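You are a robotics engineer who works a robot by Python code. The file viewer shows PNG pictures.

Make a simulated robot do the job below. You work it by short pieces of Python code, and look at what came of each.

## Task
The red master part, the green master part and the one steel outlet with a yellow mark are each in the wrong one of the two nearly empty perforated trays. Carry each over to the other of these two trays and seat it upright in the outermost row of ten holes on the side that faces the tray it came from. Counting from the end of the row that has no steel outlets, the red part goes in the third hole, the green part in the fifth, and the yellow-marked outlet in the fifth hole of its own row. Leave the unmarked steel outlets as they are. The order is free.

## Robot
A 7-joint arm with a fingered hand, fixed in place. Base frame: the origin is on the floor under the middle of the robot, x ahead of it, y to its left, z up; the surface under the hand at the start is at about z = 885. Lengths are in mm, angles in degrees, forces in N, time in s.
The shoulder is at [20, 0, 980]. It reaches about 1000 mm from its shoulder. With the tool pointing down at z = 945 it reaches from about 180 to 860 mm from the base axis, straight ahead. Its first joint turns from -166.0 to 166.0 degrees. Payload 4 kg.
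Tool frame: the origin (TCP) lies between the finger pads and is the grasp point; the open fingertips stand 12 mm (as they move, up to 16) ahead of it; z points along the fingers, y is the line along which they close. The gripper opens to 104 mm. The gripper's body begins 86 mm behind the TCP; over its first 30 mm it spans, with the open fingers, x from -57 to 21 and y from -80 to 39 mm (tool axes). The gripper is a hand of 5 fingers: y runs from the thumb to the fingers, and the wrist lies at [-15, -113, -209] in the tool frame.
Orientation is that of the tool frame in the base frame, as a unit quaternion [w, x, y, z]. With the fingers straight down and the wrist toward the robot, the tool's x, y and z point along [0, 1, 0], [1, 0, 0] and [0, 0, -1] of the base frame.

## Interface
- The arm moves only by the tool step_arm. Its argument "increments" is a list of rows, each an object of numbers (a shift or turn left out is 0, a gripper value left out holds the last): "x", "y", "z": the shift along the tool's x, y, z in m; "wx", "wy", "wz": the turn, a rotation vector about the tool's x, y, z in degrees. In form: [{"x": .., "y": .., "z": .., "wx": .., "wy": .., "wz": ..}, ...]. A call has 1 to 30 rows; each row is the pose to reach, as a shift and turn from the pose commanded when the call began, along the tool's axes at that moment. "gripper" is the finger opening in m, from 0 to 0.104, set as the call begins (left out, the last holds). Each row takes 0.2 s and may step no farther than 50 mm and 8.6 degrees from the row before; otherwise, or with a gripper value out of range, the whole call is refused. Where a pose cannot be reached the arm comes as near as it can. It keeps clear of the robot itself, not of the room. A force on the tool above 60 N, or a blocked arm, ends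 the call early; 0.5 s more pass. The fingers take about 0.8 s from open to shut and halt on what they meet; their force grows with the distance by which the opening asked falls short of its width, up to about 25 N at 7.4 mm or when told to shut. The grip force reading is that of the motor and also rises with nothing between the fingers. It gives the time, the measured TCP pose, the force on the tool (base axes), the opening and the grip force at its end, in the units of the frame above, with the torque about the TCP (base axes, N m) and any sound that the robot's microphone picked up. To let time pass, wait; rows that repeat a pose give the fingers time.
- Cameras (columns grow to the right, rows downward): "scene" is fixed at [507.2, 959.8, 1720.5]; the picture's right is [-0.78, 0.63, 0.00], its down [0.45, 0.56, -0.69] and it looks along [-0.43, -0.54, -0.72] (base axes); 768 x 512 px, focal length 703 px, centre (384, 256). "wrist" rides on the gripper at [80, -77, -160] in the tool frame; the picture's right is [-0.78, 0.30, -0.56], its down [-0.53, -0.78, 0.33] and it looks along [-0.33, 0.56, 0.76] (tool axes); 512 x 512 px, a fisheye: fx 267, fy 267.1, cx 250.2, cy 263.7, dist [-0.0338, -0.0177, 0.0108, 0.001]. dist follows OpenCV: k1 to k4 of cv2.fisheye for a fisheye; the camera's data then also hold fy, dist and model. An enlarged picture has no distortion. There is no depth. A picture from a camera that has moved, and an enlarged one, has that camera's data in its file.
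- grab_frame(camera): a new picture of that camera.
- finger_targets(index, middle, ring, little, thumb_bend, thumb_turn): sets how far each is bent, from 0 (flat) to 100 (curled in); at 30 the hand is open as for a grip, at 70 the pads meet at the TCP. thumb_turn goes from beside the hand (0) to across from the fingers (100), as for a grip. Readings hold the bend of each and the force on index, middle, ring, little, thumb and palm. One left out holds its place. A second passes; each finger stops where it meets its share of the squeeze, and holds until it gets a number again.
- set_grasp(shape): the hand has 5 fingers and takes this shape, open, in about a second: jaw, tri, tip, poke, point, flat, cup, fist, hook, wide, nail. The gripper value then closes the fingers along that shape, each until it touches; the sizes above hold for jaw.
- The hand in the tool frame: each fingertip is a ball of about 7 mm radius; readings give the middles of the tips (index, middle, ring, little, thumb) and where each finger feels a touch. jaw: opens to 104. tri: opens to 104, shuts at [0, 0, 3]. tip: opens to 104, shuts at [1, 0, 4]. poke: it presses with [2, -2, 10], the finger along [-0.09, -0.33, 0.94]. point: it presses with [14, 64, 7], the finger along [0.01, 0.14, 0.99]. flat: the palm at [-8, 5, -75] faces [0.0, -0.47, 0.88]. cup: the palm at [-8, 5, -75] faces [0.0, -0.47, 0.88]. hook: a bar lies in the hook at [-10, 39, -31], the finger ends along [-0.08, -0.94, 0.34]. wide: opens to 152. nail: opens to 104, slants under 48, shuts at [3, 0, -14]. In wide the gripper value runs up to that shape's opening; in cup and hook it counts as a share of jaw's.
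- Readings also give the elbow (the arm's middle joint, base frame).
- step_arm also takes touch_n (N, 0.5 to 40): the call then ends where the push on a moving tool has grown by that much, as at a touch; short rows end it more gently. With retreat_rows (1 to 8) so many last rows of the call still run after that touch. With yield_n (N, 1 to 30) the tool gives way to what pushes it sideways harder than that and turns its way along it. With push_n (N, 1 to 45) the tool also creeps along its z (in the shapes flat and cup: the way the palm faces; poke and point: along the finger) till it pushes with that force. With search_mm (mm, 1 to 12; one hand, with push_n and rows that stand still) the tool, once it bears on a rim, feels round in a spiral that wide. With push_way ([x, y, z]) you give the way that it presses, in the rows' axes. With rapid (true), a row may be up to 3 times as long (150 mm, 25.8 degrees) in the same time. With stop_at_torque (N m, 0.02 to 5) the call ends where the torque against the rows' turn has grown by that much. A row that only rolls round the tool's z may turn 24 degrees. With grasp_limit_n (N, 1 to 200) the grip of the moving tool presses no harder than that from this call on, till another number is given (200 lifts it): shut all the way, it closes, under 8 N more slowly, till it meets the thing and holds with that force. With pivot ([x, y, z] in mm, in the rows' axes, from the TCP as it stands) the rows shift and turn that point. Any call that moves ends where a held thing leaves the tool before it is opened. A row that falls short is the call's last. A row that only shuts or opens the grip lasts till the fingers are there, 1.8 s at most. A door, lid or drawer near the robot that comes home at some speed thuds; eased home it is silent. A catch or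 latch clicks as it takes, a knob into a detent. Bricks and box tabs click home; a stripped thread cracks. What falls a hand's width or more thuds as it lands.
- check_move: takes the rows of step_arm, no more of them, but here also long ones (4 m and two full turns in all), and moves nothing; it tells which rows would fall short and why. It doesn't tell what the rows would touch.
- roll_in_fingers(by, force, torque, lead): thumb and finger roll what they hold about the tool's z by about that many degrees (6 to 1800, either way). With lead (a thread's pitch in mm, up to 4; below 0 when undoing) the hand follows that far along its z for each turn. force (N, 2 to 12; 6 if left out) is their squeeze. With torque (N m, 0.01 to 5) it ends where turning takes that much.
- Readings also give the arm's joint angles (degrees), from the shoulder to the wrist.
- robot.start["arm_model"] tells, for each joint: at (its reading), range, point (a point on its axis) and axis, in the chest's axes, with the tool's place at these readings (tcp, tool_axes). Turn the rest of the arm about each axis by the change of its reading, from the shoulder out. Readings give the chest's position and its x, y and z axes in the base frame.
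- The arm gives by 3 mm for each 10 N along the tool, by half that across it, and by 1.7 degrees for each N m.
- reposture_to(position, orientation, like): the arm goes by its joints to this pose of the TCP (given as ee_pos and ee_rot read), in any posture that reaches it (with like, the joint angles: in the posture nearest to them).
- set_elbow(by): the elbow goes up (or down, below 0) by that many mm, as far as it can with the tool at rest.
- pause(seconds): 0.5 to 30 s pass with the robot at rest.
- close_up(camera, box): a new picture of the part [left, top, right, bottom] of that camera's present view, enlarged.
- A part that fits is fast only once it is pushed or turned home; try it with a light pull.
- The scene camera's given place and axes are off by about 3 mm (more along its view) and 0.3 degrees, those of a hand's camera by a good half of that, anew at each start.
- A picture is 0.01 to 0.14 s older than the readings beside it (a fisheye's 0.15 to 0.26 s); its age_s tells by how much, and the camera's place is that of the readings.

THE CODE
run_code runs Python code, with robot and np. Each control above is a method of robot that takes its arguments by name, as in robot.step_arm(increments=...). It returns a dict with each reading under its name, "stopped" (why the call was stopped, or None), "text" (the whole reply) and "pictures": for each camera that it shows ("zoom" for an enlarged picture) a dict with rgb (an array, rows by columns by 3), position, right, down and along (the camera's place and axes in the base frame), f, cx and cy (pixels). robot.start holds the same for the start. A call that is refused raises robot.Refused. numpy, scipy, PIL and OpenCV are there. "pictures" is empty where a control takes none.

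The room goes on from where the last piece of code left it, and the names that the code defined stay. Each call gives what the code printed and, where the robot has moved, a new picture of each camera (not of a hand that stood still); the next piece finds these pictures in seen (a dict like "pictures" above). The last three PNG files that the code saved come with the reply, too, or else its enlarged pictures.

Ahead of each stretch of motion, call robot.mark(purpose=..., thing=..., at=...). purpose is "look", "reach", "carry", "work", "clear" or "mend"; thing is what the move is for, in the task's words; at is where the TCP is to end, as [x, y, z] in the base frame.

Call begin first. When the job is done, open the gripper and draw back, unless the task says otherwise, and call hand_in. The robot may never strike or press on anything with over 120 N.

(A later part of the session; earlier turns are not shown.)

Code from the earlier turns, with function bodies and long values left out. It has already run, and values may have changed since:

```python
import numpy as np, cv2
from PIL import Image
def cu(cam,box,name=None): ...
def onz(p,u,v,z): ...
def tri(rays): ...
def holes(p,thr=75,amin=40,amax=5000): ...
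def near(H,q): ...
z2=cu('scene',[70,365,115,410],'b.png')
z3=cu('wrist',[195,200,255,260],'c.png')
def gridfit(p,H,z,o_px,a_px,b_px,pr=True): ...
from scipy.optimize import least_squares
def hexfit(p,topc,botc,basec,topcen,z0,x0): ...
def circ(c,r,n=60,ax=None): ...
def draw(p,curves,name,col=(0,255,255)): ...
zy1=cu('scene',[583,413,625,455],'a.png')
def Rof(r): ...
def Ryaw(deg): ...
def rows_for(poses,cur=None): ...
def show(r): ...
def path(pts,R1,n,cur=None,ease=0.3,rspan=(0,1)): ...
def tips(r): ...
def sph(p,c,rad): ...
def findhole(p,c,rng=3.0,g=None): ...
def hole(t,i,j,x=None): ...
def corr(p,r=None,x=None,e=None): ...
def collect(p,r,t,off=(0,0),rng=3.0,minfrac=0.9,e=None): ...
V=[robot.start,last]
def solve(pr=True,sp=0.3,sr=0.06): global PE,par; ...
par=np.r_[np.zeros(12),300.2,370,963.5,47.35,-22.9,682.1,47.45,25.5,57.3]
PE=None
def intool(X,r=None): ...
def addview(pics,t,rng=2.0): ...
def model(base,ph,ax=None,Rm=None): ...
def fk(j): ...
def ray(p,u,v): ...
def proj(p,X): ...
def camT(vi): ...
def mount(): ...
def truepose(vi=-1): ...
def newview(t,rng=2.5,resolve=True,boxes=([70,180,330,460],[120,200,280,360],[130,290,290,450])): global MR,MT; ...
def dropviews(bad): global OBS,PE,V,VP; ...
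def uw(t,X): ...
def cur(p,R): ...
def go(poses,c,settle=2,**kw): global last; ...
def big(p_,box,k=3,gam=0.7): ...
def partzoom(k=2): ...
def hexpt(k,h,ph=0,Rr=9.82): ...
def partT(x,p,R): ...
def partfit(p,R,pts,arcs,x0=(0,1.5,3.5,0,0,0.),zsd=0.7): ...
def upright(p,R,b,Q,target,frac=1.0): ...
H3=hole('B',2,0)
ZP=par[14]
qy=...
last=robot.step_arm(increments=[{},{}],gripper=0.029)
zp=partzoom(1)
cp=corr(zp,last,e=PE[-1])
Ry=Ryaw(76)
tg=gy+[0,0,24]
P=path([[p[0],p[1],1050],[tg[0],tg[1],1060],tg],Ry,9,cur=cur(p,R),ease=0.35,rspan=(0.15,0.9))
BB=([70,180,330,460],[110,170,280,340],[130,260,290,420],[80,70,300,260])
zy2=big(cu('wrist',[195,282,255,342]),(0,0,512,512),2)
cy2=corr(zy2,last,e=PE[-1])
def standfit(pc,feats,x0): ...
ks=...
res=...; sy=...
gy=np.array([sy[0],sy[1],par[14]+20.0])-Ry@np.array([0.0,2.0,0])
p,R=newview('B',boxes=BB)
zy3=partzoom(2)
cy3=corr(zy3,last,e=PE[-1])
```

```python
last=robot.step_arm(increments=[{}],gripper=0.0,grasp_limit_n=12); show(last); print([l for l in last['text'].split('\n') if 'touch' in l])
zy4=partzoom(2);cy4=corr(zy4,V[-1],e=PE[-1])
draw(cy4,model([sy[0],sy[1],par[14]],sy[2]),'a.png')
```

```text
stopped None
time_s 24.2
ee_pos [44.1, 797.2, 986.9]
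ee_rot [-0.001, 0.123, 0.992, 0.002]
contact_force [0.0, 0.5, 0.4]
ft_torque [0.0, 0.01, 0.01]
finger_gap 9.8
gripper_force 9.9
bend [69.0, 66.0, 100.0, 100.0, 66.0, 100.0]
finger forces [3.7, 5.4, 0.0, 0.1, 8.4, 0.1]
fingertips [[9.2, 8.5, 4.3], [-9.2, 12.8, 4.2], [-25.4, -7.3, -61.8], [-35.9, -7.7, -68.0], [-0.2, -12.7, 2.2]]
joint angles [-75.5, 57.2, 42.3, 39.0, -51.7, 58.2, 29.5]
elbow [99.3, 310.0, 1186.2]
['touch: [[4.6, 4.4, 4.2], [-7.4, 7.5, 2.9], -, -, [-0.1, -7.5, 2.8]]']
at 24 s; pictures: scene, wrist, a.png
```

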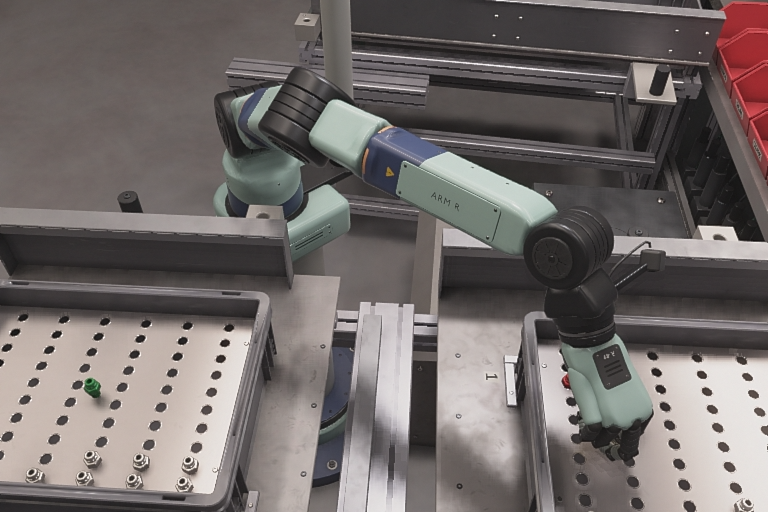

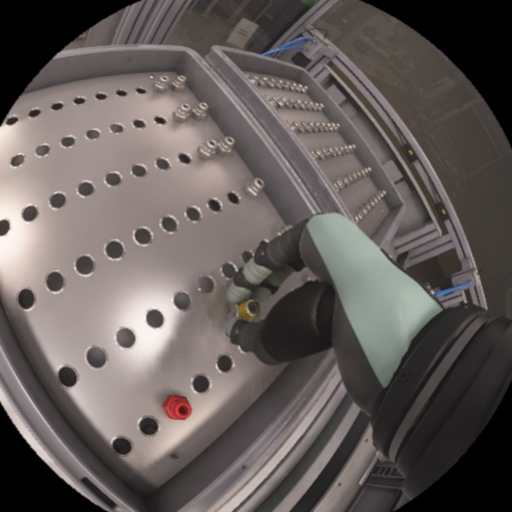

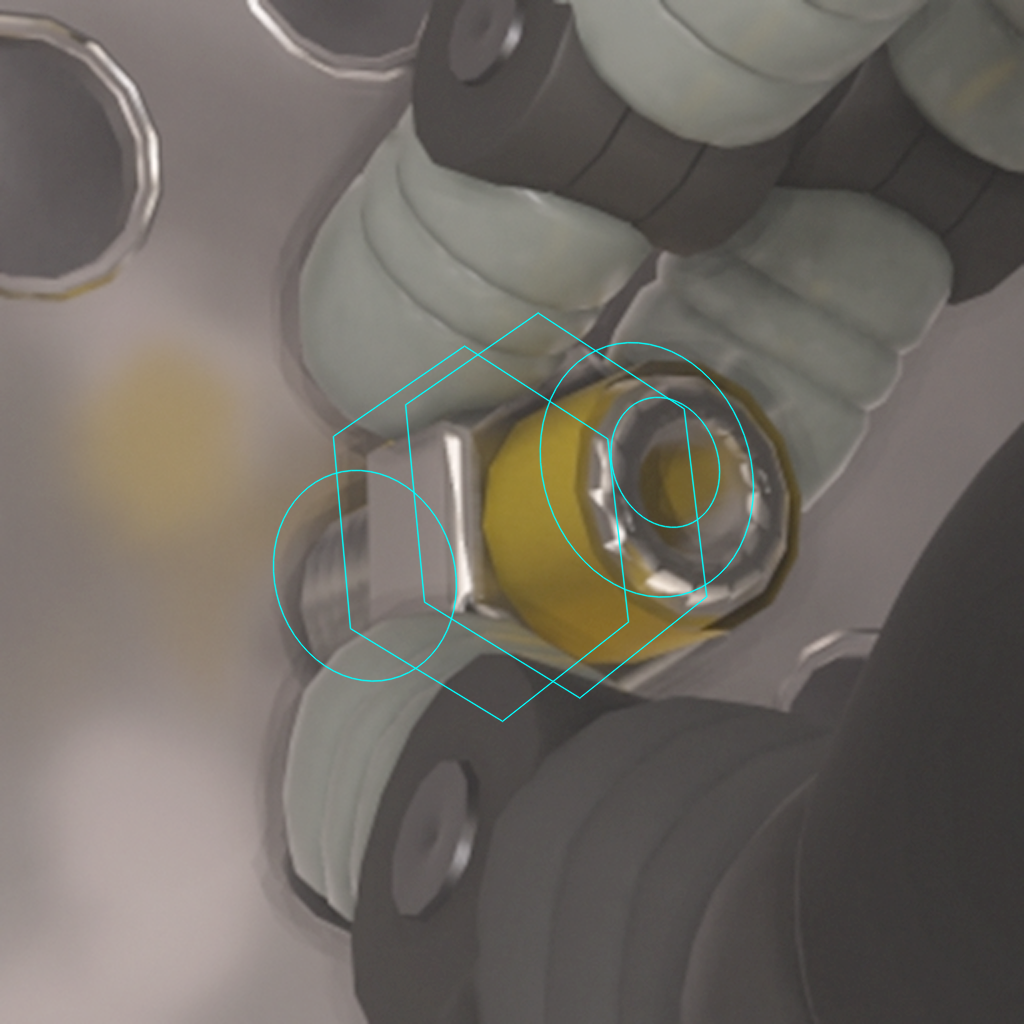

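```python
H5A=hole('A',4,0);Ra=Ryaw(62);print(H5A)
tgt=H5A+[0,0,20+9]-Ra@np.array([-1.0,1.5,0])
P=path([[p[0],p[1],1150],[tgt[0],tgt[1],1150],tgt],Ra,20,cur=cur(p,R),ease=0.33,rspan=(0.1,0.85))
print(np.round([np.linalg.norm(P[i+1][0]-P[i][0]) for i in range(len(P)-1)]))
robot.mark(purpose='carry',thing='steel outlet with the yellow mark',at=[float(v) for v in (H5A+[0,0,13]).round(0)])
go(P,cur(p,R),settle=2)
p,R=newview('A',rng=4,boxes=BB)
zp=partzoom(2);Image.fromarray(zp['rgb']).save('a.png')
uv=proj(corr(robot.start['pictures']['scene']),hole('A',4,0)+[0,0,12])[0];print(uv)
zs=cu('scene',[int(uv[0]-23),int(uv[1]-15),int(uv[0]+22),int(uv[1]+15)],'b.png')
print([l for l in last['text'].split('\n') if 'touch' in l])
```

```text
[363.32148415 446.63330985 968.32958882]
[10. 16. 23. 29. 36. 42. 43. 43. 43. 43. 43. 43. 42. 36. 29. 23. 16. 10.  3.]
stopped None
time_s 28.8
ee_pos [362.2, 447.0, 998.7]
ee_rot [0.001, 0.24, 0.971, -0.002]
contact_force [0.7, 0.8, -0.1]
ft_torque [0.03, 0.02, -0.02]
finger_gap 9.6
gripper_force 11.9
bend [69.0, 66.0, 100.0, 100.0, 65.0, 100.0]
finger forces [4.6, 7.8, 0.0, 0.0, 11.1, 0.0]
fingertips [[9.2, 8.5, 4.3], [-9.5, 13.3, 2.8], [-25.5, -4.2, -66.5], [-37.1, -5.7, -69.6], [1.1, -12.9, 3.1]]
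joint angles [-3.8, 24.2, 57.8, 95.8, -25.7, 35.3, 6.5]
elbow [176.4, 11.2, 1327.2]
18 [0.91 0.45] [0.28 0.26]
5 [0.79 0.85] [0.09 0.12]
true tool [361.71 447.18 999.18] axis [ 0.0012 -0.0041 -1.    ] yaw 62.19 plate 968.34 pe [-0.42 -0.74 -0.69  0.02  0.03  0.11]
[209.47570491 386.51856025]
['touch: [[5.9, 3.9, 3.5], [-8.5, 7.9, 2.7], -, -, [-1.0, -7.8, 2.7]]']
at 29 s; pictures: scene, wrist, a.png, b.png
```

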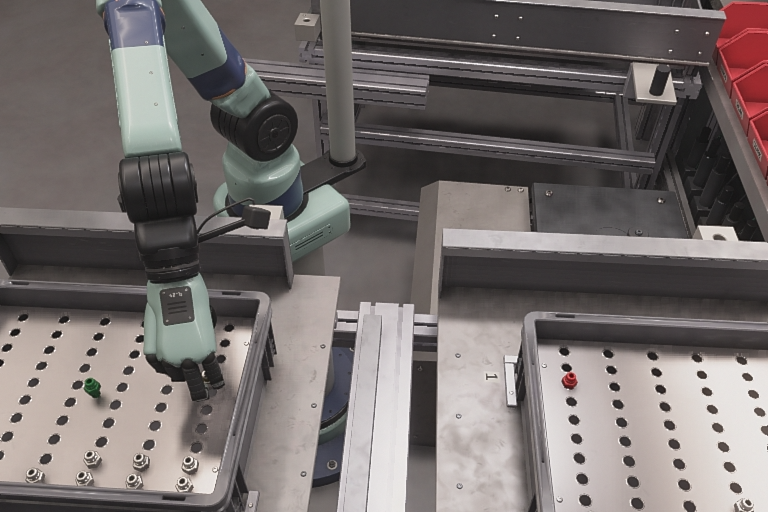

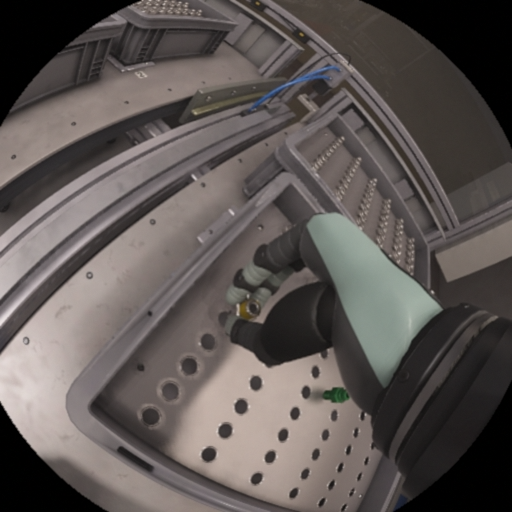

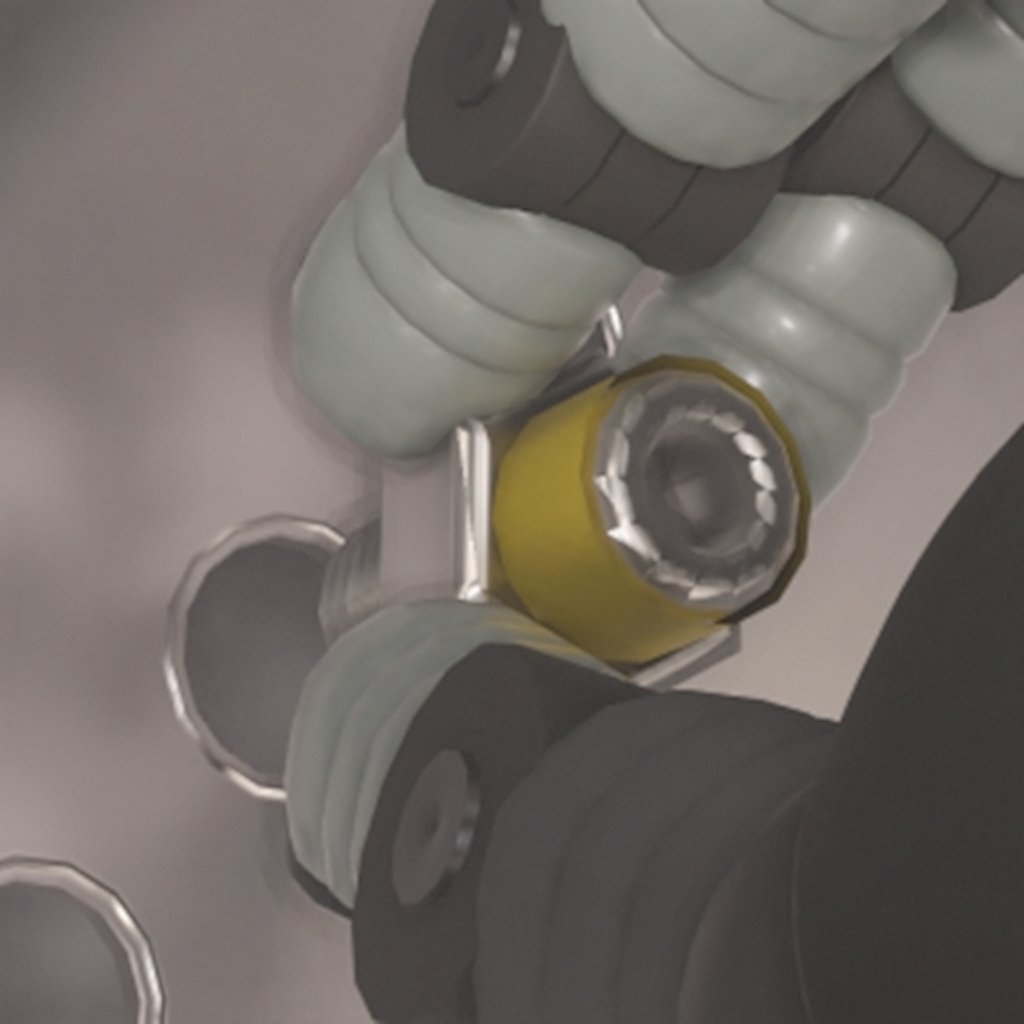

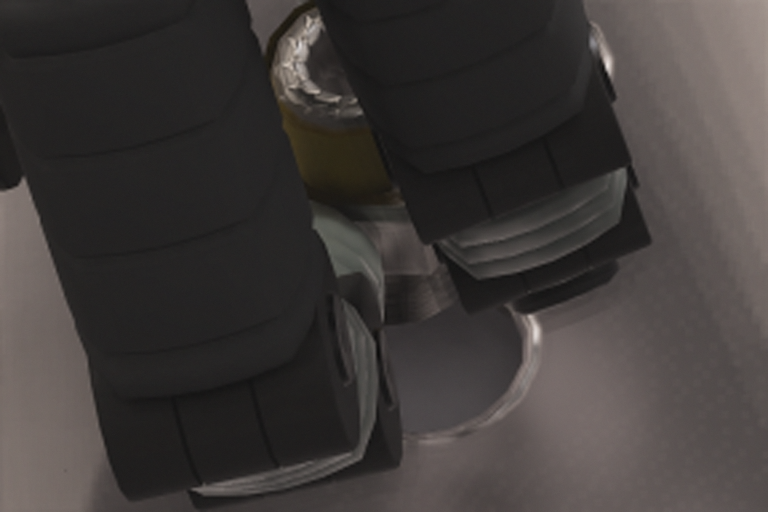

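```python
cp=corr(zp,last,e=PE[-1]);csn=corr(zs)
pts=[(cp,hexpt(0,19.3),(455,426)),(cp,hexpt(1,19.3),(455,603)),(cp,hexpt(-1,19.5),(614,303)),(cp,hexpt(3,19.3),(741,640)),(cp,hexpt(1,12.6),(381,622)),(cp,np.array([0,0,29.5]),(698,484)),(csn,np.array([0,0,29.5]),(342,62))]
arcs=[(cp,(0.8,5.7),[(345,540),(325,580),(320,615),(330,645)]),(cp,(28.6,6.9),[(665,355),(740,372),(795,450),(810,520),(785,590)]),(csn,(0.8,5.7),[(390,324),(420,321),(445,311)]),(csn,(28.6,6.9),[(268,50),(285,18)])]
x,res=partfit(p,R,pts,arcs,x0=(-1,1,3.2,0,0,0));print(x.round(2),res.round(1))
b,Q=partT(x,p,R);H5A=hole('A',4,0);print('stem end rel hole',b-H5A,'axis',Q[:,2],'tool',R.T@(b-p))
draw(cp,model(b,0,Rm=Q)+[circ(H5A,6.75),circ(H5A,7.8)],'a.png');draw(dict(csn,rgb=np.clip((csn['rgb']/255.)**.6*270,0,255).astype(np.uint8)),model(b,0,Rm=Q)+[circ(H5A,6.75)],'b.png')
```

```text
[-1.1   1.35  1.61  1.05 -1.63  9.24] [-0.7 -4.7 -1.2  0.1 -4.4  9.9 -0.6  0.8  0.7  2.5  3.  -1.1  2.9 -1.9  2.   0.5 -1.2 -0.9  2.1  1.4  2.4  1.2  0.8  1.8  1.6  1.   1.8 -0.1 -0.1
  0.2 -2.3  0.1 -0.1  0.6]
stem end rel hole [ 0.14362457  0.57666394 12.94525568] axis [-0.01533721  0.03488286  0.99927371] tool [-1.54013665  1.01681375 17.90314891]
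at 29 s; pictures: a.png, b.png
```

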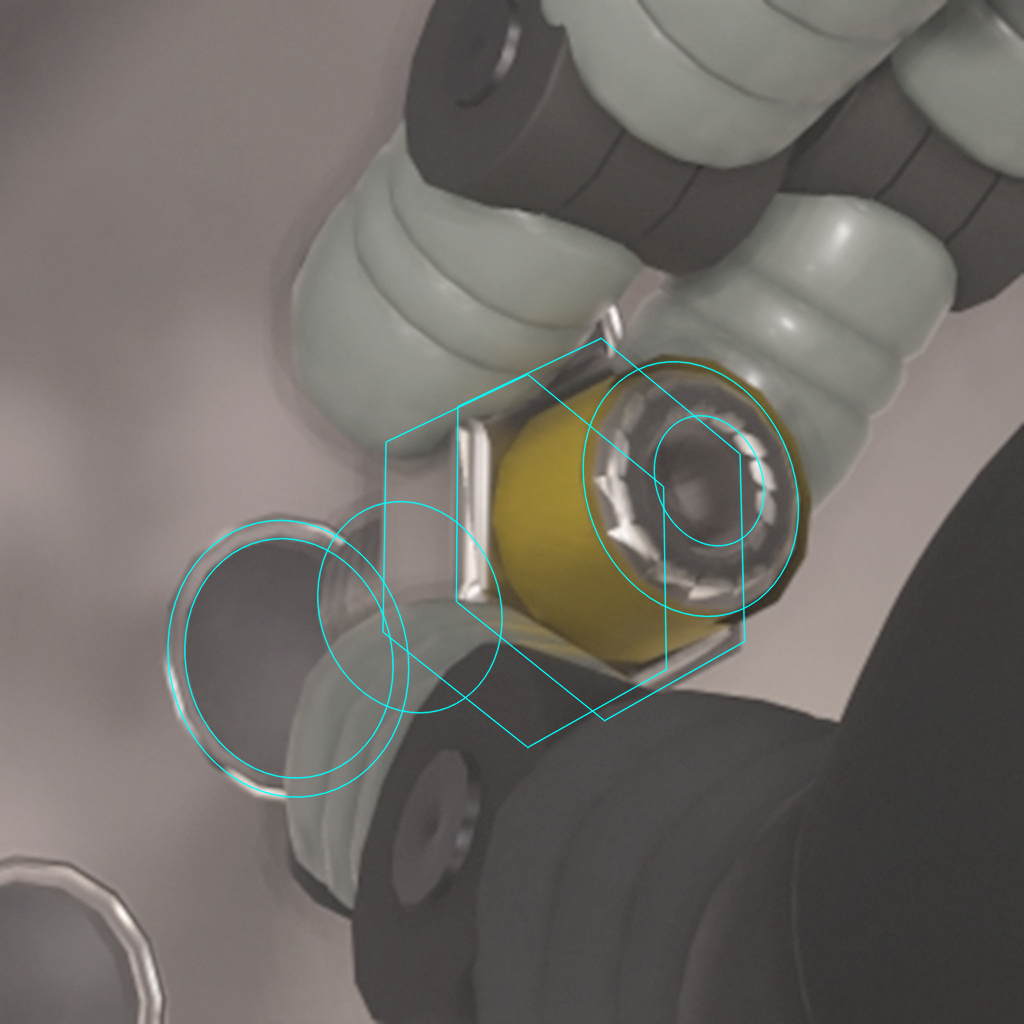

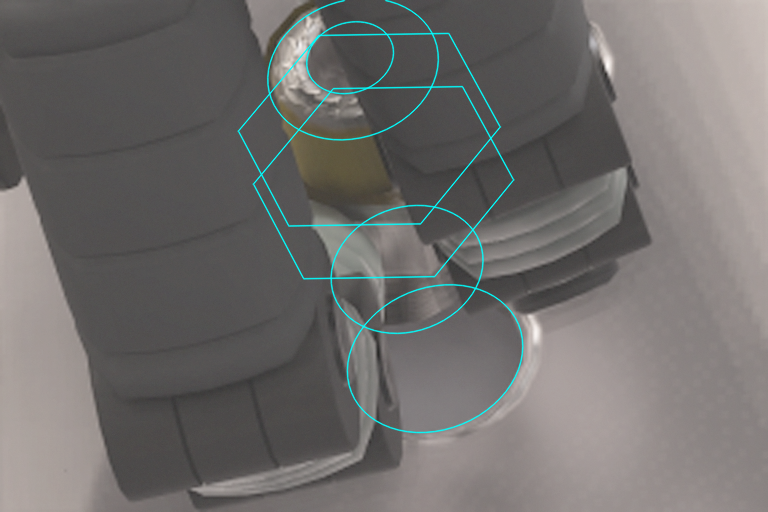

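```python
pts=[pt for i,pt in enumerate(pts) if i!=2]
pts[0]=(cp,hexpt(0,19.3),(455,420))
x,res=partfit(p,R,pts,arcs,x0=(-1,1,3.2,0,0,0),zsd=1.5);print(x.round(2),res.round(1))
b,Q=partT(x,p,R);H5A=hole('A',4,0);print('stem end rel hole',b-H5A,'axis',Q[:,2],'tool',R.T@(b-p))
draw(cp,model(b,0,Rm=Q)+[circ(H5A,6.75),circ(H5A,7.8)],'a.png');draw(dict(csn,rgb=np.clip((csn['rgb']/255.)**.6*270,0,255).astype(np.uint8)),model(b,0,Rm=Q)+[circ(H5A,6.75)],'b.png')
print('tips above stem end',(p+np.array(last['fingertips'])@R.T)[:,2]-b[2])
```

```text
[-1.29  1.2   1.94  1.98 -2.07  9.91] [-1.1 -2.1 -1.6  0.7 -1.1  2.4  0.3  3.7  2.5 -0.8  2.7 -0.5  0.6  0.4 -0.5  0.4  1.6  0.4  1.6  0.7  0.7  1.4  0.9  0.1  1.7 -0.6 -0.1  0.1 -0.8
  0.1 -0.1  0.7]
stem end rel hole [ 0.19783828  0.05988401 12.62981333] axis [-0.01279033  0.05261723  0.99853284] tool [-1.8282926   0.58601309 18.22076728]
tips above stem end [13.86391979 15.40388009 84.80411136 87.94269288 15.15365557]
at 29 s; pictures: a.png, b.png
```

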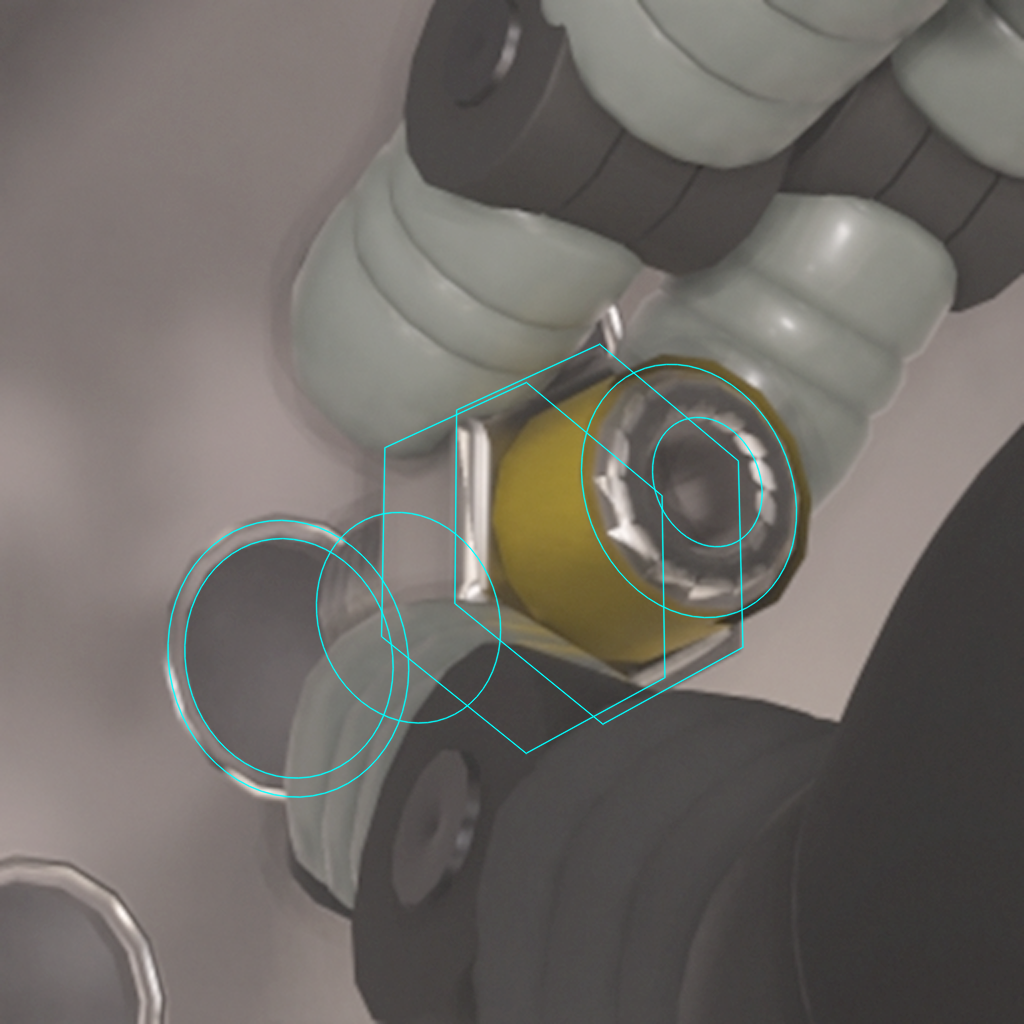

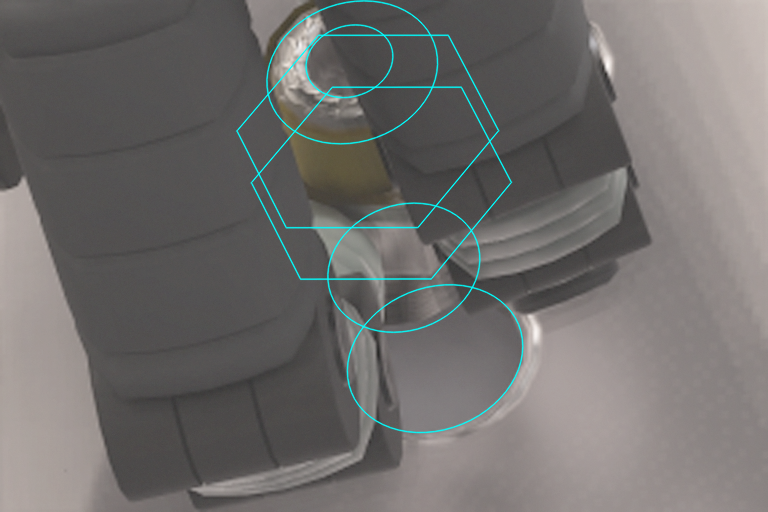

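```python
dxy=(H5A-b)*[1,1,0]+np.array([0,-0.1,0])
poses=[(p+dxy*s-np.array([0,0,dz]),R) for s,dz in((0.5,2),(1,5.5),(1,9),(1,11.3),(1,13),(1,14.7),(1,16.4),(1,17.8),(1,18.6))]
go(poses,cur(p,R),settle=1,touch_n=3)
p,R=newview('A',boxes=BB)
zp=partzoom();cp=corr(zp,last,e=PE[-1])
b,Q=partT(x,p,R);H5A=hole('A',4,0);print('stem end rel hole',b-H5A,'axis',Q[:,2])
print('tips above plate',(p+np.array(last['fingertips'])@R.T)[:,2]-par[14])
draw(cp,model(b,0,Rm=Q)+[circ(H5A,6.75)],'a.png')
```

```text
stopped None
time_s 31.0
ee_pos [362.3, 447.7, 982.1]
ee_rot [0.001, 0.24, 0.971, -0.002]
contact_force [-0.1, 0.3, -0.2]
ft_torque [-0.05, 0.02, -0.03]
finger_gap 9.6
gripper_force 12.4
bend [69.0, 66.0, 100.0, 100.0, 65.0, 100.0]
finger forces [4.8, 7.9, 0.0, 0.0, 11.0, 0.0]
fingertips [[9.2, 8.5, 4.3], [-9.5, 13.3, 2.8], [-25.5, -4.2, -66.5], [-37.1, -5.7, -69.6], [1.1, -12.9, 3.1]]
joint angles [-5.1, 25.0, 56.0, 97.4, -27.1, 32.8, 7.6]
elbow [179.2, 15.1, 1324.0]
17 [0.7  0.03] [0.17 0.11]
5 [0.58 0.23] [0.1  0.08]
true tool [361.94 447.08 981.14] axis [ 0.0012 -0.0038 -1.    ] yaw 62.16 plate 968.37 pe [-0.23 -0.23 -0.51  0.   -0.01 -0.01]
stem end rel hole [ 0.40056928 -0.05725428 -5.45564684] axis [-0.01277497  0.05228649  0.99855041]
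tips above plate [ 8.41233236  9.95095041 79.34359034 82.47998843  9.69438922]
at 31 s; pictures: scene, wrist, a.png
```

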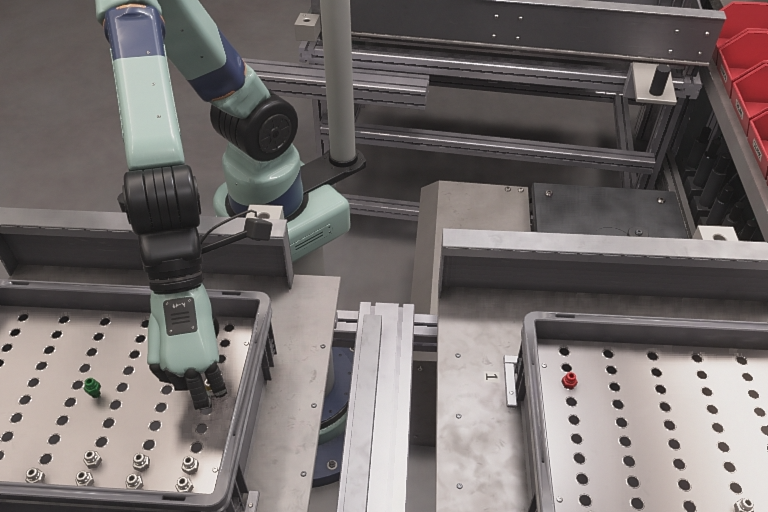

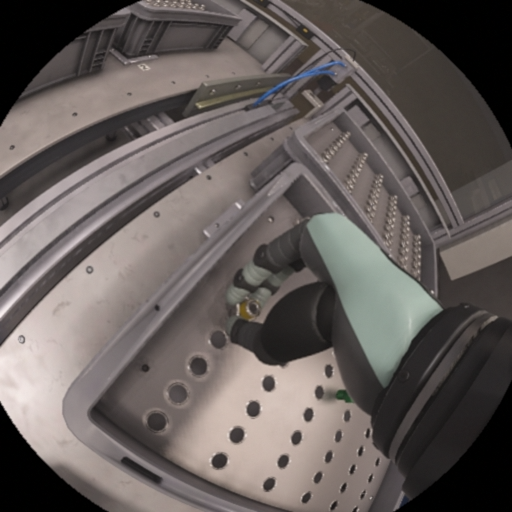

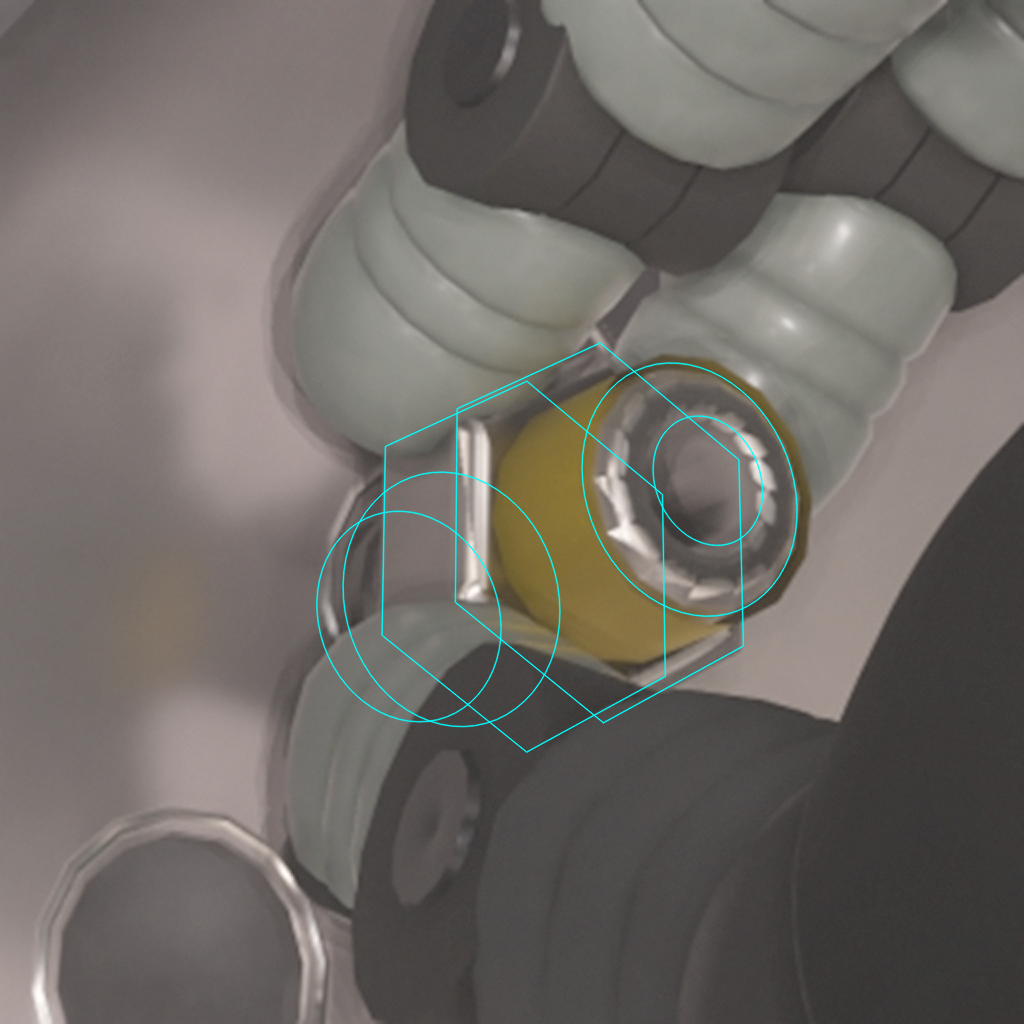

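```python
robot.mark(purpose='clear',thing='steel outlet with the yellow mark',at=[float(p[0]),float(p[1]),1010.])
last=robot.step_arm(increments=[{},{}],gripper=0.029); show(last)
zp=partzoom(1);cp=corr(zp,V[-1],e=PE[-1]);draw(cp,model(H5A-[0,0,12.5],np.radians(-38)),'a.png')
ZP=par[14]
qg,e=hexfit(corr(z2),[(281,265),(339,315),(434,283),(467,206)],[(293,298),(358,350),(452,318),(485,243)],(422,336),(346,185),ZP,[477,358,10,-.26,12,20,30]);print(qg.round(2),np.degrees(qg[3]))
print(tri([ray(corr(z2),346,185),ray(corr(z3,V[0],e=PE[0]),327,160)]))
```

```text
stopped None
time_s 32.7
ee_pos [362.3, 447.7, 982.2]
ee_rot [0.001, 0.24, 0.971, -0.002]
contact_force [0.1, -0.4, -0.9]
ft_torque [-0.01, 0.0, 0.01]
finger_gap 29.6
gripper_force 0.0
bend [59.0, 59.0, 95.0, 96.0, 59.0, 100.0]
finger forces [0.0, 0.0, 0.0, 0.0, 0.0, 0.0]
fingertips [[8.6, 21.5, 4.1], [-9.3, 21.9, 4.3], [-25.4, -6.4, -57.1], [-35.6, -8.5, -62.1], [0.3, -22.9, 2.6]]
joint angles [-5.1, 25.0, 56.0, 97.4, -27.1, 32.8, 7.6]
elbow [179.2, 15.1, 1324.0]
[476.14 357.99   9.88  -0.28  12.36  18.97  28.86] -15.920241535275723
(array([476.00015319, 359.10393046, 997.85278467]), [0.46, 0.46])
at 33 s; pictures: scene, wrist, a.png
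```

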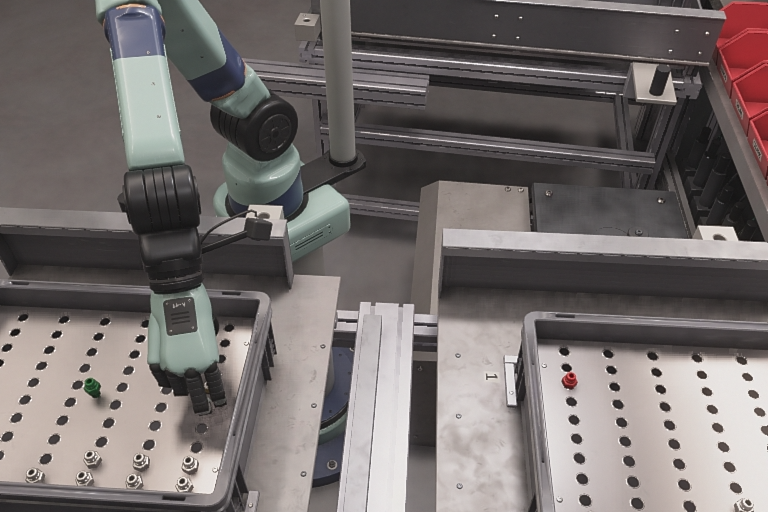

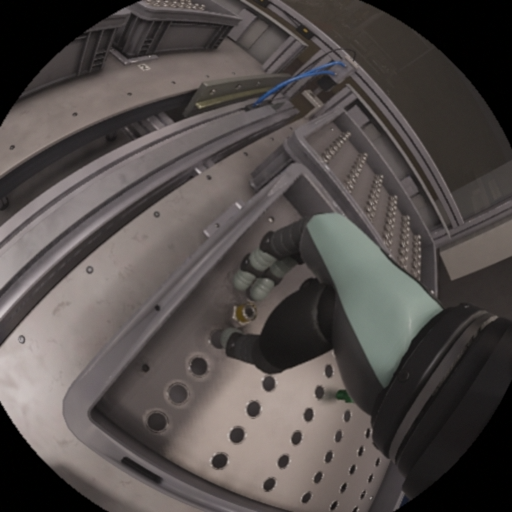

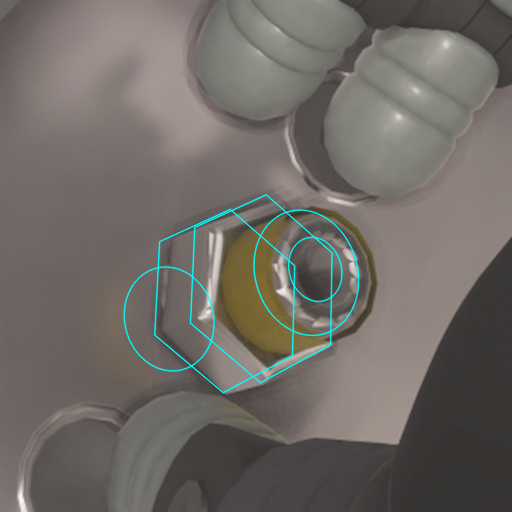

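```python
Rg=Ryaw(74.2)
gg=np.array([476.2,358.6,ZP+20.5])-Rg@np.array([0.0,2.0,0])
robot.mark(purpose='reach',thing='green master part',at=[float(v) for v in gg.round(0)])
tg=gg+[0,0,24]
P=path([[p[0],p[1],1055],[tg[0],tg[1],1060],tg],Rg,10,cur=cur(p,R),ease=0.35,rspan=(0.15,0.9))
print(np.round([q_[0] for q_ in P]))
go(P,cur(p,R),settle=2)
p,R=newview('A',rng=3,boxes=BB)
zg2=big(cu('wrist',[195,282,255,342]),(0,0,512,512),2);cg2=corr(zg2,last,e=PE[-1])
draw(cg2,model([476.2,358.6,par[14]],qg[3]),'a.png')
zs=cu('scene',[165,365,255,425],'b.png')
```

```text
[[ 362.  447.  985.]
 [ 364.  445.  997.]
 [ 372.  439. 1015.]
 [ 391.  424. 1032.]
 [ 412.  407. 1041.]
 [ 435.  389. 1043.]
 [ 457.  371. 1039.]
 [ 471.  360. 1028.]
 [ 475.  357. 1017.]
 [ 476.  357. 1013.]]
stopped None
time_s 35.2
ee_pos [475.3, 356.7, 1012.6]
ee_rot [0.002, 0.139, 0.99, 0.001]
contact_force [0.2, 0.6, -0.4]
ft_torque [0.02, 0.02, -0.03]
finger_gap 29.6
gripper_force 0.1
bend [59.0, 59.0, 95.0, 96.0, 59.0, 100.0]
finger forces [0.1, 0.1, 0.0, 0.0, 0.1, 0.0]
fingertips [[8.6, 21.5, 4.1], [-9.3, 21.9, 4.3], [-24.9, -6.5, -55.4], [-35.6, -8.5, -62.1], [0.3, -22.9, 2.6]]
joint angles [16.1, 37.4, 69.2, 86.0, -19.3, 46.4, -26.7]
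elbow [244.0, -67.2, 1280.8]
36 [-0.72 -0.76] [0.36 0.39]
12 [-0.68 -1.05] [0.13 0.16]
10 [-0.7  -0.67] [0.14 0.22]
10 [-0.51 -1.18] [0.15 0.1 ]
true tool [ 475.28  356.59 1012.79] axis [ 0.0021  0.0016 -1.    ] yaw 74.03 plate 968.31 pe [ 0.27  0.48  0.77 -0.02 -0.05 -0.07]
at 35 s; pictures: scene, wrist, a.png, b.png
```

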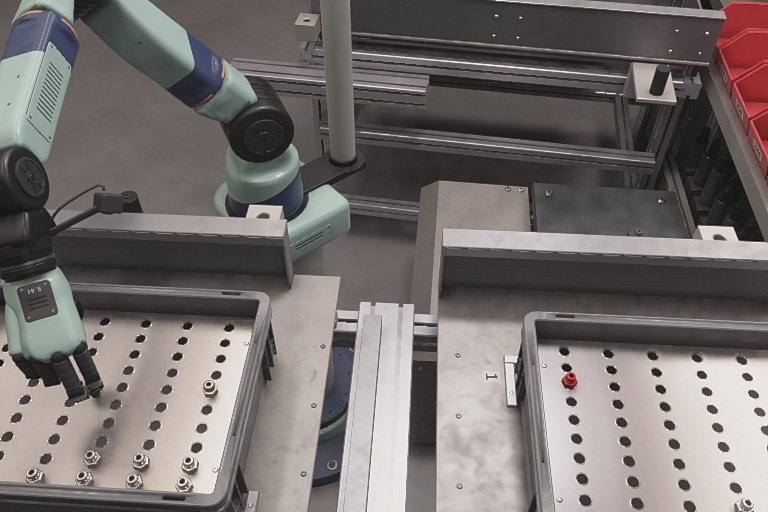

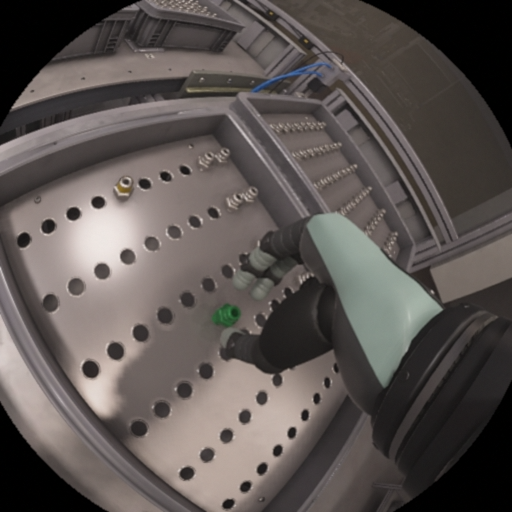

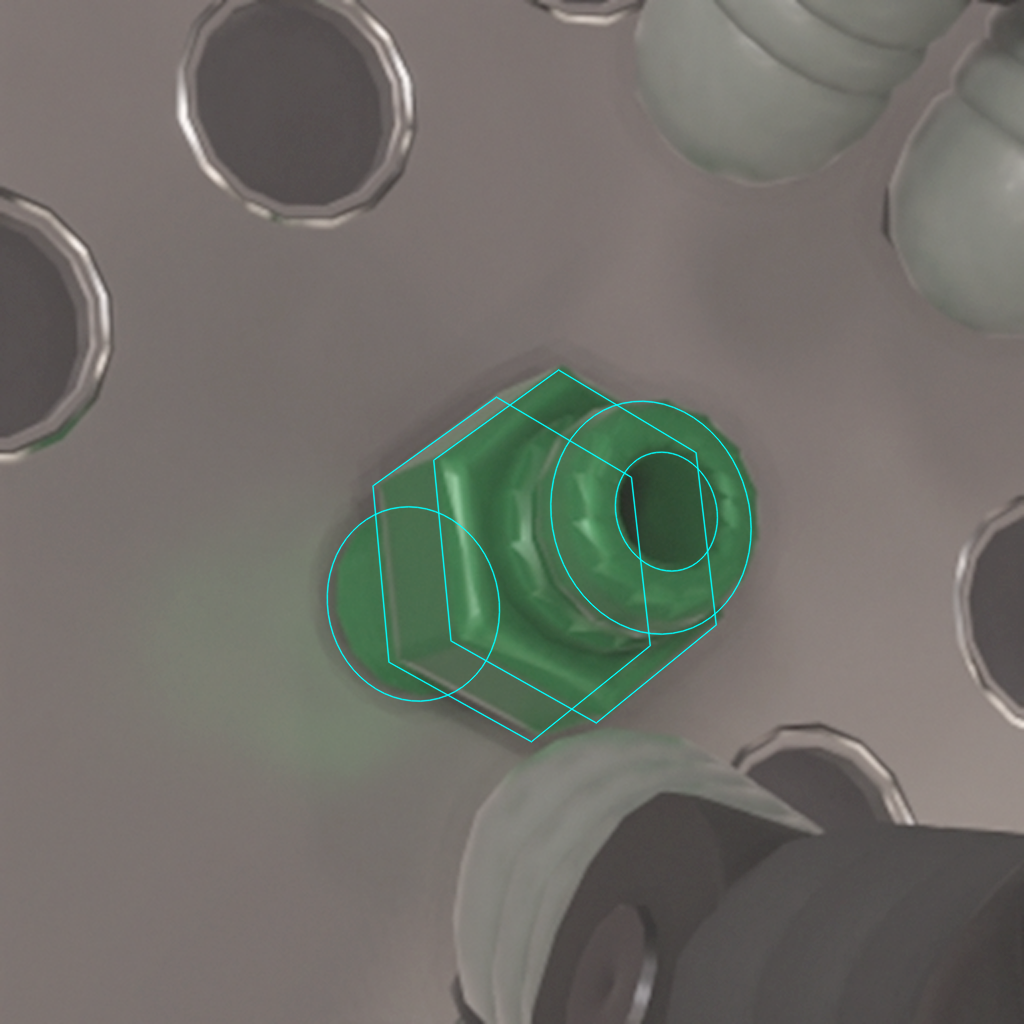

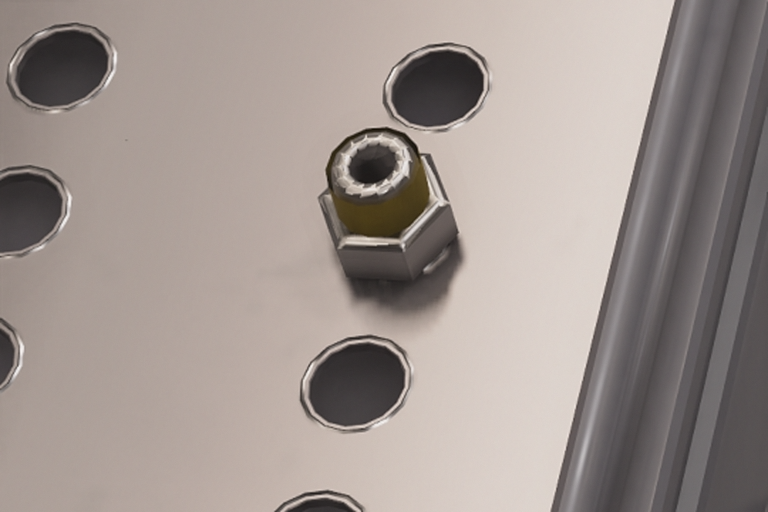

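```python
pxs=((378,487),(393,661),(535,740))
ks=[int(np.argmin([np.linalg.norm(proj(cg2,np.array([476.2,358.6,par[14]])+hexpt(k,12.6,qg[3]))[0]-px) for k in range(6)])) for px in pxs]
sg,res=standfit(cg2,[(k,12.6,px) for k,px in zip(ks,pxs)]+[(None,29.5,(670,510))],[476.2,358.6,qg[3]]);print(sg,np.degrees(sg[2]),res)
gg=np.array([sg[0],sg[1],par[14]+20.3])-Rg@np.array([0.0,1.8,0])
go(path([[gg[0],gg[1],1003],gg],Rg,4,cur=cur(p,R)),cur(p,R),settle=2)
p,R=newview('A',boxes=BB)
zg3=partzoom(1);cg3=corr(zg3,last,e=PE[-1])
draw(cg3,model([sg[0],sg[1],par[14]],sg[2]),'a.png')
d=R.T@(np.array([sg[0],sg[1],par[14]+16.3])-p);print('part in tool',d)
if abs(d[0])<1.2 and 0.6<d[1]<2.9 and 2.5<d[2]<5.3:
    last=robot.step_arm(increments=[{}],gripper=0.0,grasp_limit_n=12); show(last); print([l for l in last['text'].split('\n') if 'touch' in l])
    zg4=partzoom(2);cg4=corr(zg4,V[-1],e=PE[-1])
    draw(cg4,model([sg[0],sg[1],par[14]],sg[2]),'b.png')
```

```text
[476.43008943 358.66046566  -0.2756523 ] -15.79371351906472 [-1. -2.  0.  0.  1.  1.  0.  1.]
stopped None
time_s 36.5
ee_pos [477.3, 357.0, 988.5]
ee_rot [-0.001, 0.134, 0.991, -0.004]
contact_force [0.7, 0.2, -0.4]
ft_torque [0.01, 0.0, -0.01]
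finger_gap 29.6
gripper_force 0.1
bend [59.0, 59.0, 95.0, 96.0, 59.0, 100.0]
finger forces [0.0, 0.1, 0.0, 0.0, 0.0, 0.0]
fingertips [[8.6, 21.5, 4.1], [-9.3, 21.9, 4.3], [-24.9, -6.5, -55.4], [-35.6, -8.5, -62.1], [0.3, -22.9, 2.6]]
joint angles [15.2, 39.0, 67.7, 87.3, -20.3, 44.4, -27.2]
elbow [251.3, -64.8, 1276.6]
31 [ 0.09 -2.13] [0.35 0.29]
9 [ 0.22 -2.36] [0.13 0.2 ]
9 [ 0.06 -2.05] [0.13 0.19]
11 [ 0.48 -2.52] [0.15 0.19]
true tool [476.83 356.57 989.14] axis [-0.0026 -0.005  -1.    ] yaw 74.56 plate 968.14 pe [-0.35  1.74  0.73  0.02  0.02  0.04]
part in tool [0.93198353 1.93526865 4.69544054]
stopped None
time_s 38.1
ee_pos [477.3, 357.0, 988.5]
ee_rot [-0.001, 0.134, 0.991, -0.004]
contact_force [-0.1, -0.5, 0.2]
ft_torque [0.0, 0.02, -0.01]
finger_gap 12.0
gripper_force 12.0
bend [67.0, 66.0, 99.0, 100.0, 65.0, 100.0]
finger forces [6.1, 8.0, 0.1, 0.0, 10.7, 0.0]
fingertips [[8.1, 11.1, 3.5], [-8.8, 13.3, 3.5], [-25.1, -7.0, -61.3], [-36.3, -7.4, -67.3], [0.7, -11.8, 1.8]]
joint angles [15.2, 39.0, 67.7, 87.4, -20.3, 44.4, -27.2]
elbow [251.3, -64.8, 1276.6]
['touch: [[4.4, 7.5, 3.3], [-7.2, 8.8, 4.6], -, -, [0.0, -7.0, 3.0]]']
at 38 s; pictures: scene, wrist, a.png, b.png
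```

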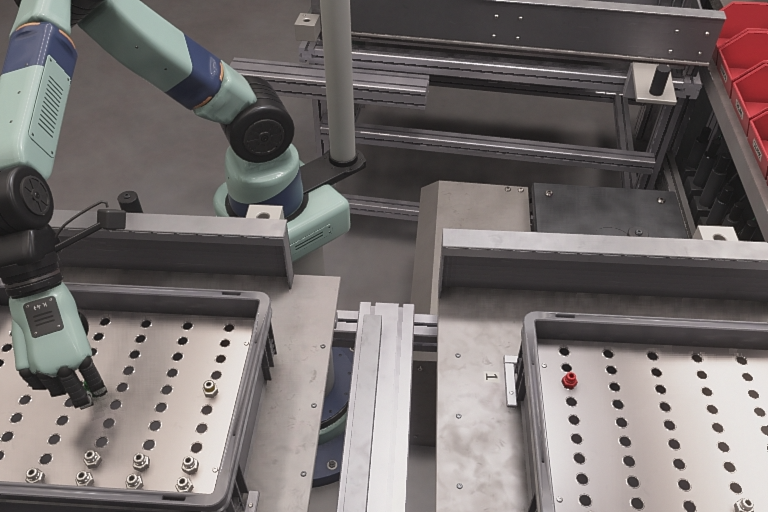

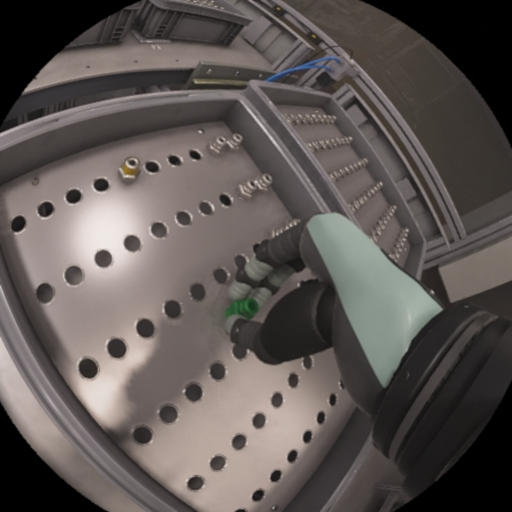

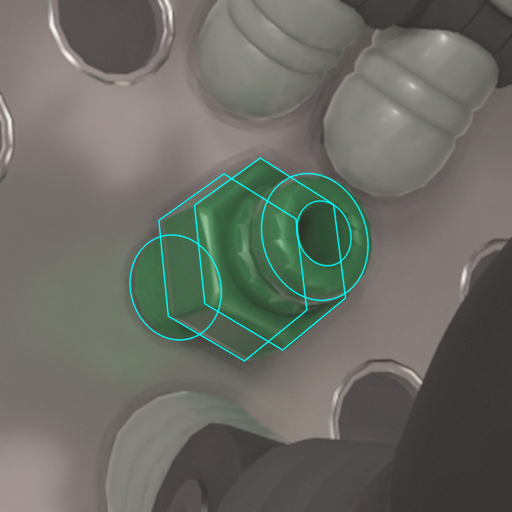

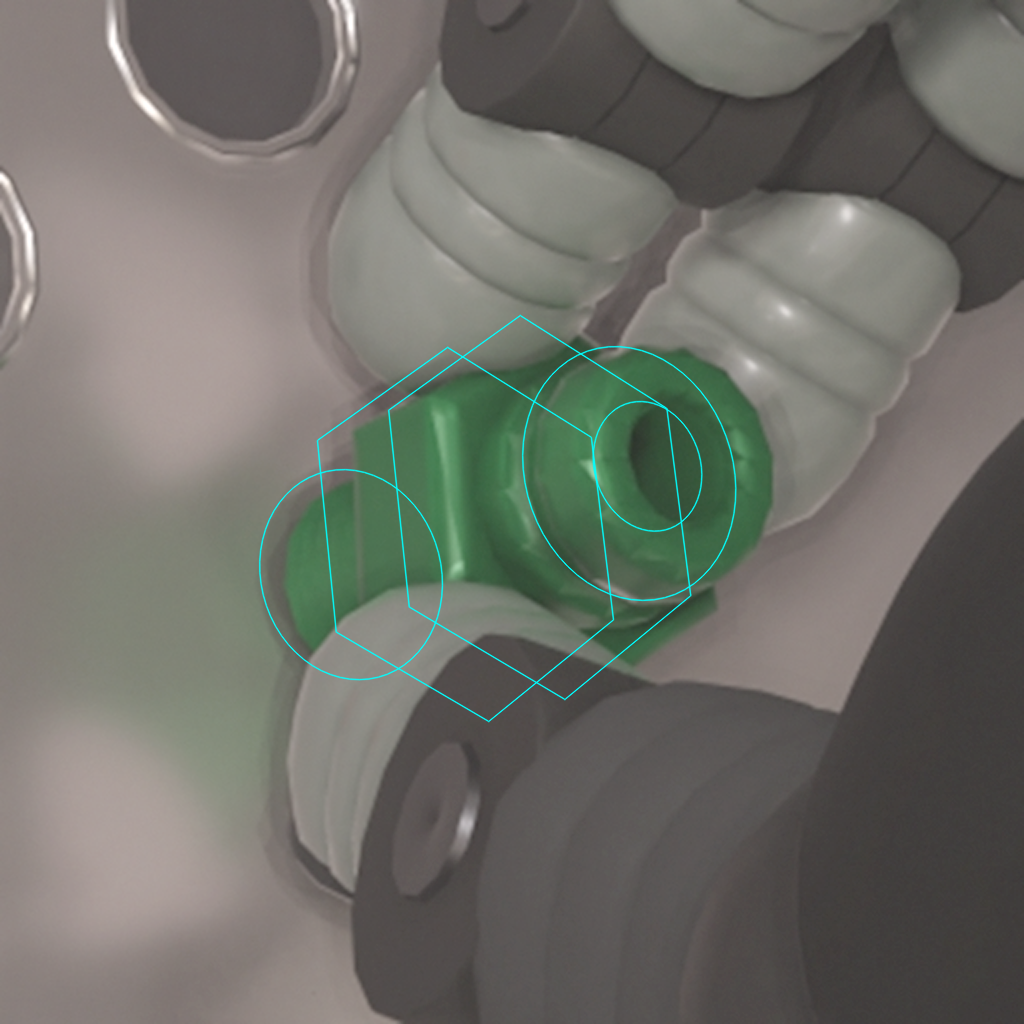

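```python
H5B=hole('B',4,0);Rb=Ryaw(87);print(H5B)
tgt=H5B+[0,0,20.5+8]-Rb@np.array([-0.5,1.8,0])
P=path([[p[0],p[1],1150],[tgt[0],tgt[1],1150],tgt],Rb,22,cur=cur(p,R),ease=0.32,rspan=(0.1,0.85))
print(np.round([np.linalg.norm(P[i+1][0]-P[i][0]) for i in range(len(P)-1)]))
robot.mark(purpose='carry',thing='green master part',at=[float(v) for v in (H5B+[0,0,13]).round(0)])
go(P,cur(p,R),settle=2)
p,R=newview('B',rng=4,boxes=BB)
zp=partzoom(2);Image.fromarray(zp['rgb']).save('a.png')
uv=proj(corr(robot.start['pictures']['scene']),hole('B',4,0)+[0,0,12])[0];print(uv)
zs=cu('scene',[int(uv[0]-23),int(uv[1]-15),int(uv[0]+22),int(uv[1]+15)]);zs=big(zs,(0,0,768,512),1,0.6);Image.fromarray(zs['rgb']).save('b.png')
print([l for l in last['text'].split('\n') if 'touch' in l])
```

```text
[ 44.47965694 759.50038771 968.13751867]
[10. 16. 23. 29. 36. 42. 46. 46. 46. 46. 46. 46. 46. 46. 42. 36. 29. 23. 16. 10.  3.]
stopped None
time_s 43.1
ee_pos [44.5, 759.1, 997.0]
ee_rot [0.0, 0.026, 1.0, 0.0]
contact_force [0.4, -0.2, -0.2]
ft_torque [0.02, 0.02, 0.02]
finger_gap 11.3
gripper_force 12.3
bend [68.0, 66.0, 100.0, 100.0, 66.0, 100.0]
finger forces [4.2, 8.0, 0.0, 0.0, 10.4, 0.1]
fingertips [[9.0, 9.3, 3.2], [-10.1, 12.8, 4.4], [-24.5, -4.8, -65.6], [-37.5, -6.1, -69.4], [-0.2, -11.8, 2.0]]
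joint angles [-67.3, 51.2, 46.8, 51.8, -46.2, 52.6, 19.4]
elbow [133.4, 272.5, 1219.6]
17 [-0.14 -0.46] [0.09 0.12]
13 [-0.11 -0.4 ] [0.04 0.11]
2 [-0.08 -0.29] [0.   0.03]
33 [-0.1  -0.19] [0.11 0.29]
true tool [ 44.34 759.59 996.64] axis [-0.0011  0.0017 -1.    ] yaw 86.99 plate 968.21 pe [ 0.02  0.3   0.22 -0.01 -0.13  0.02]
[575.42629812 414.2088006 ]
['touch: [[5.0, 6.8, 3.3], [-7.3, 8.9, 3.4], -, -, [0.3, -6.4, 2.6]]']
at 43 s; pictures: scene, wrist, a.png, b.png
```

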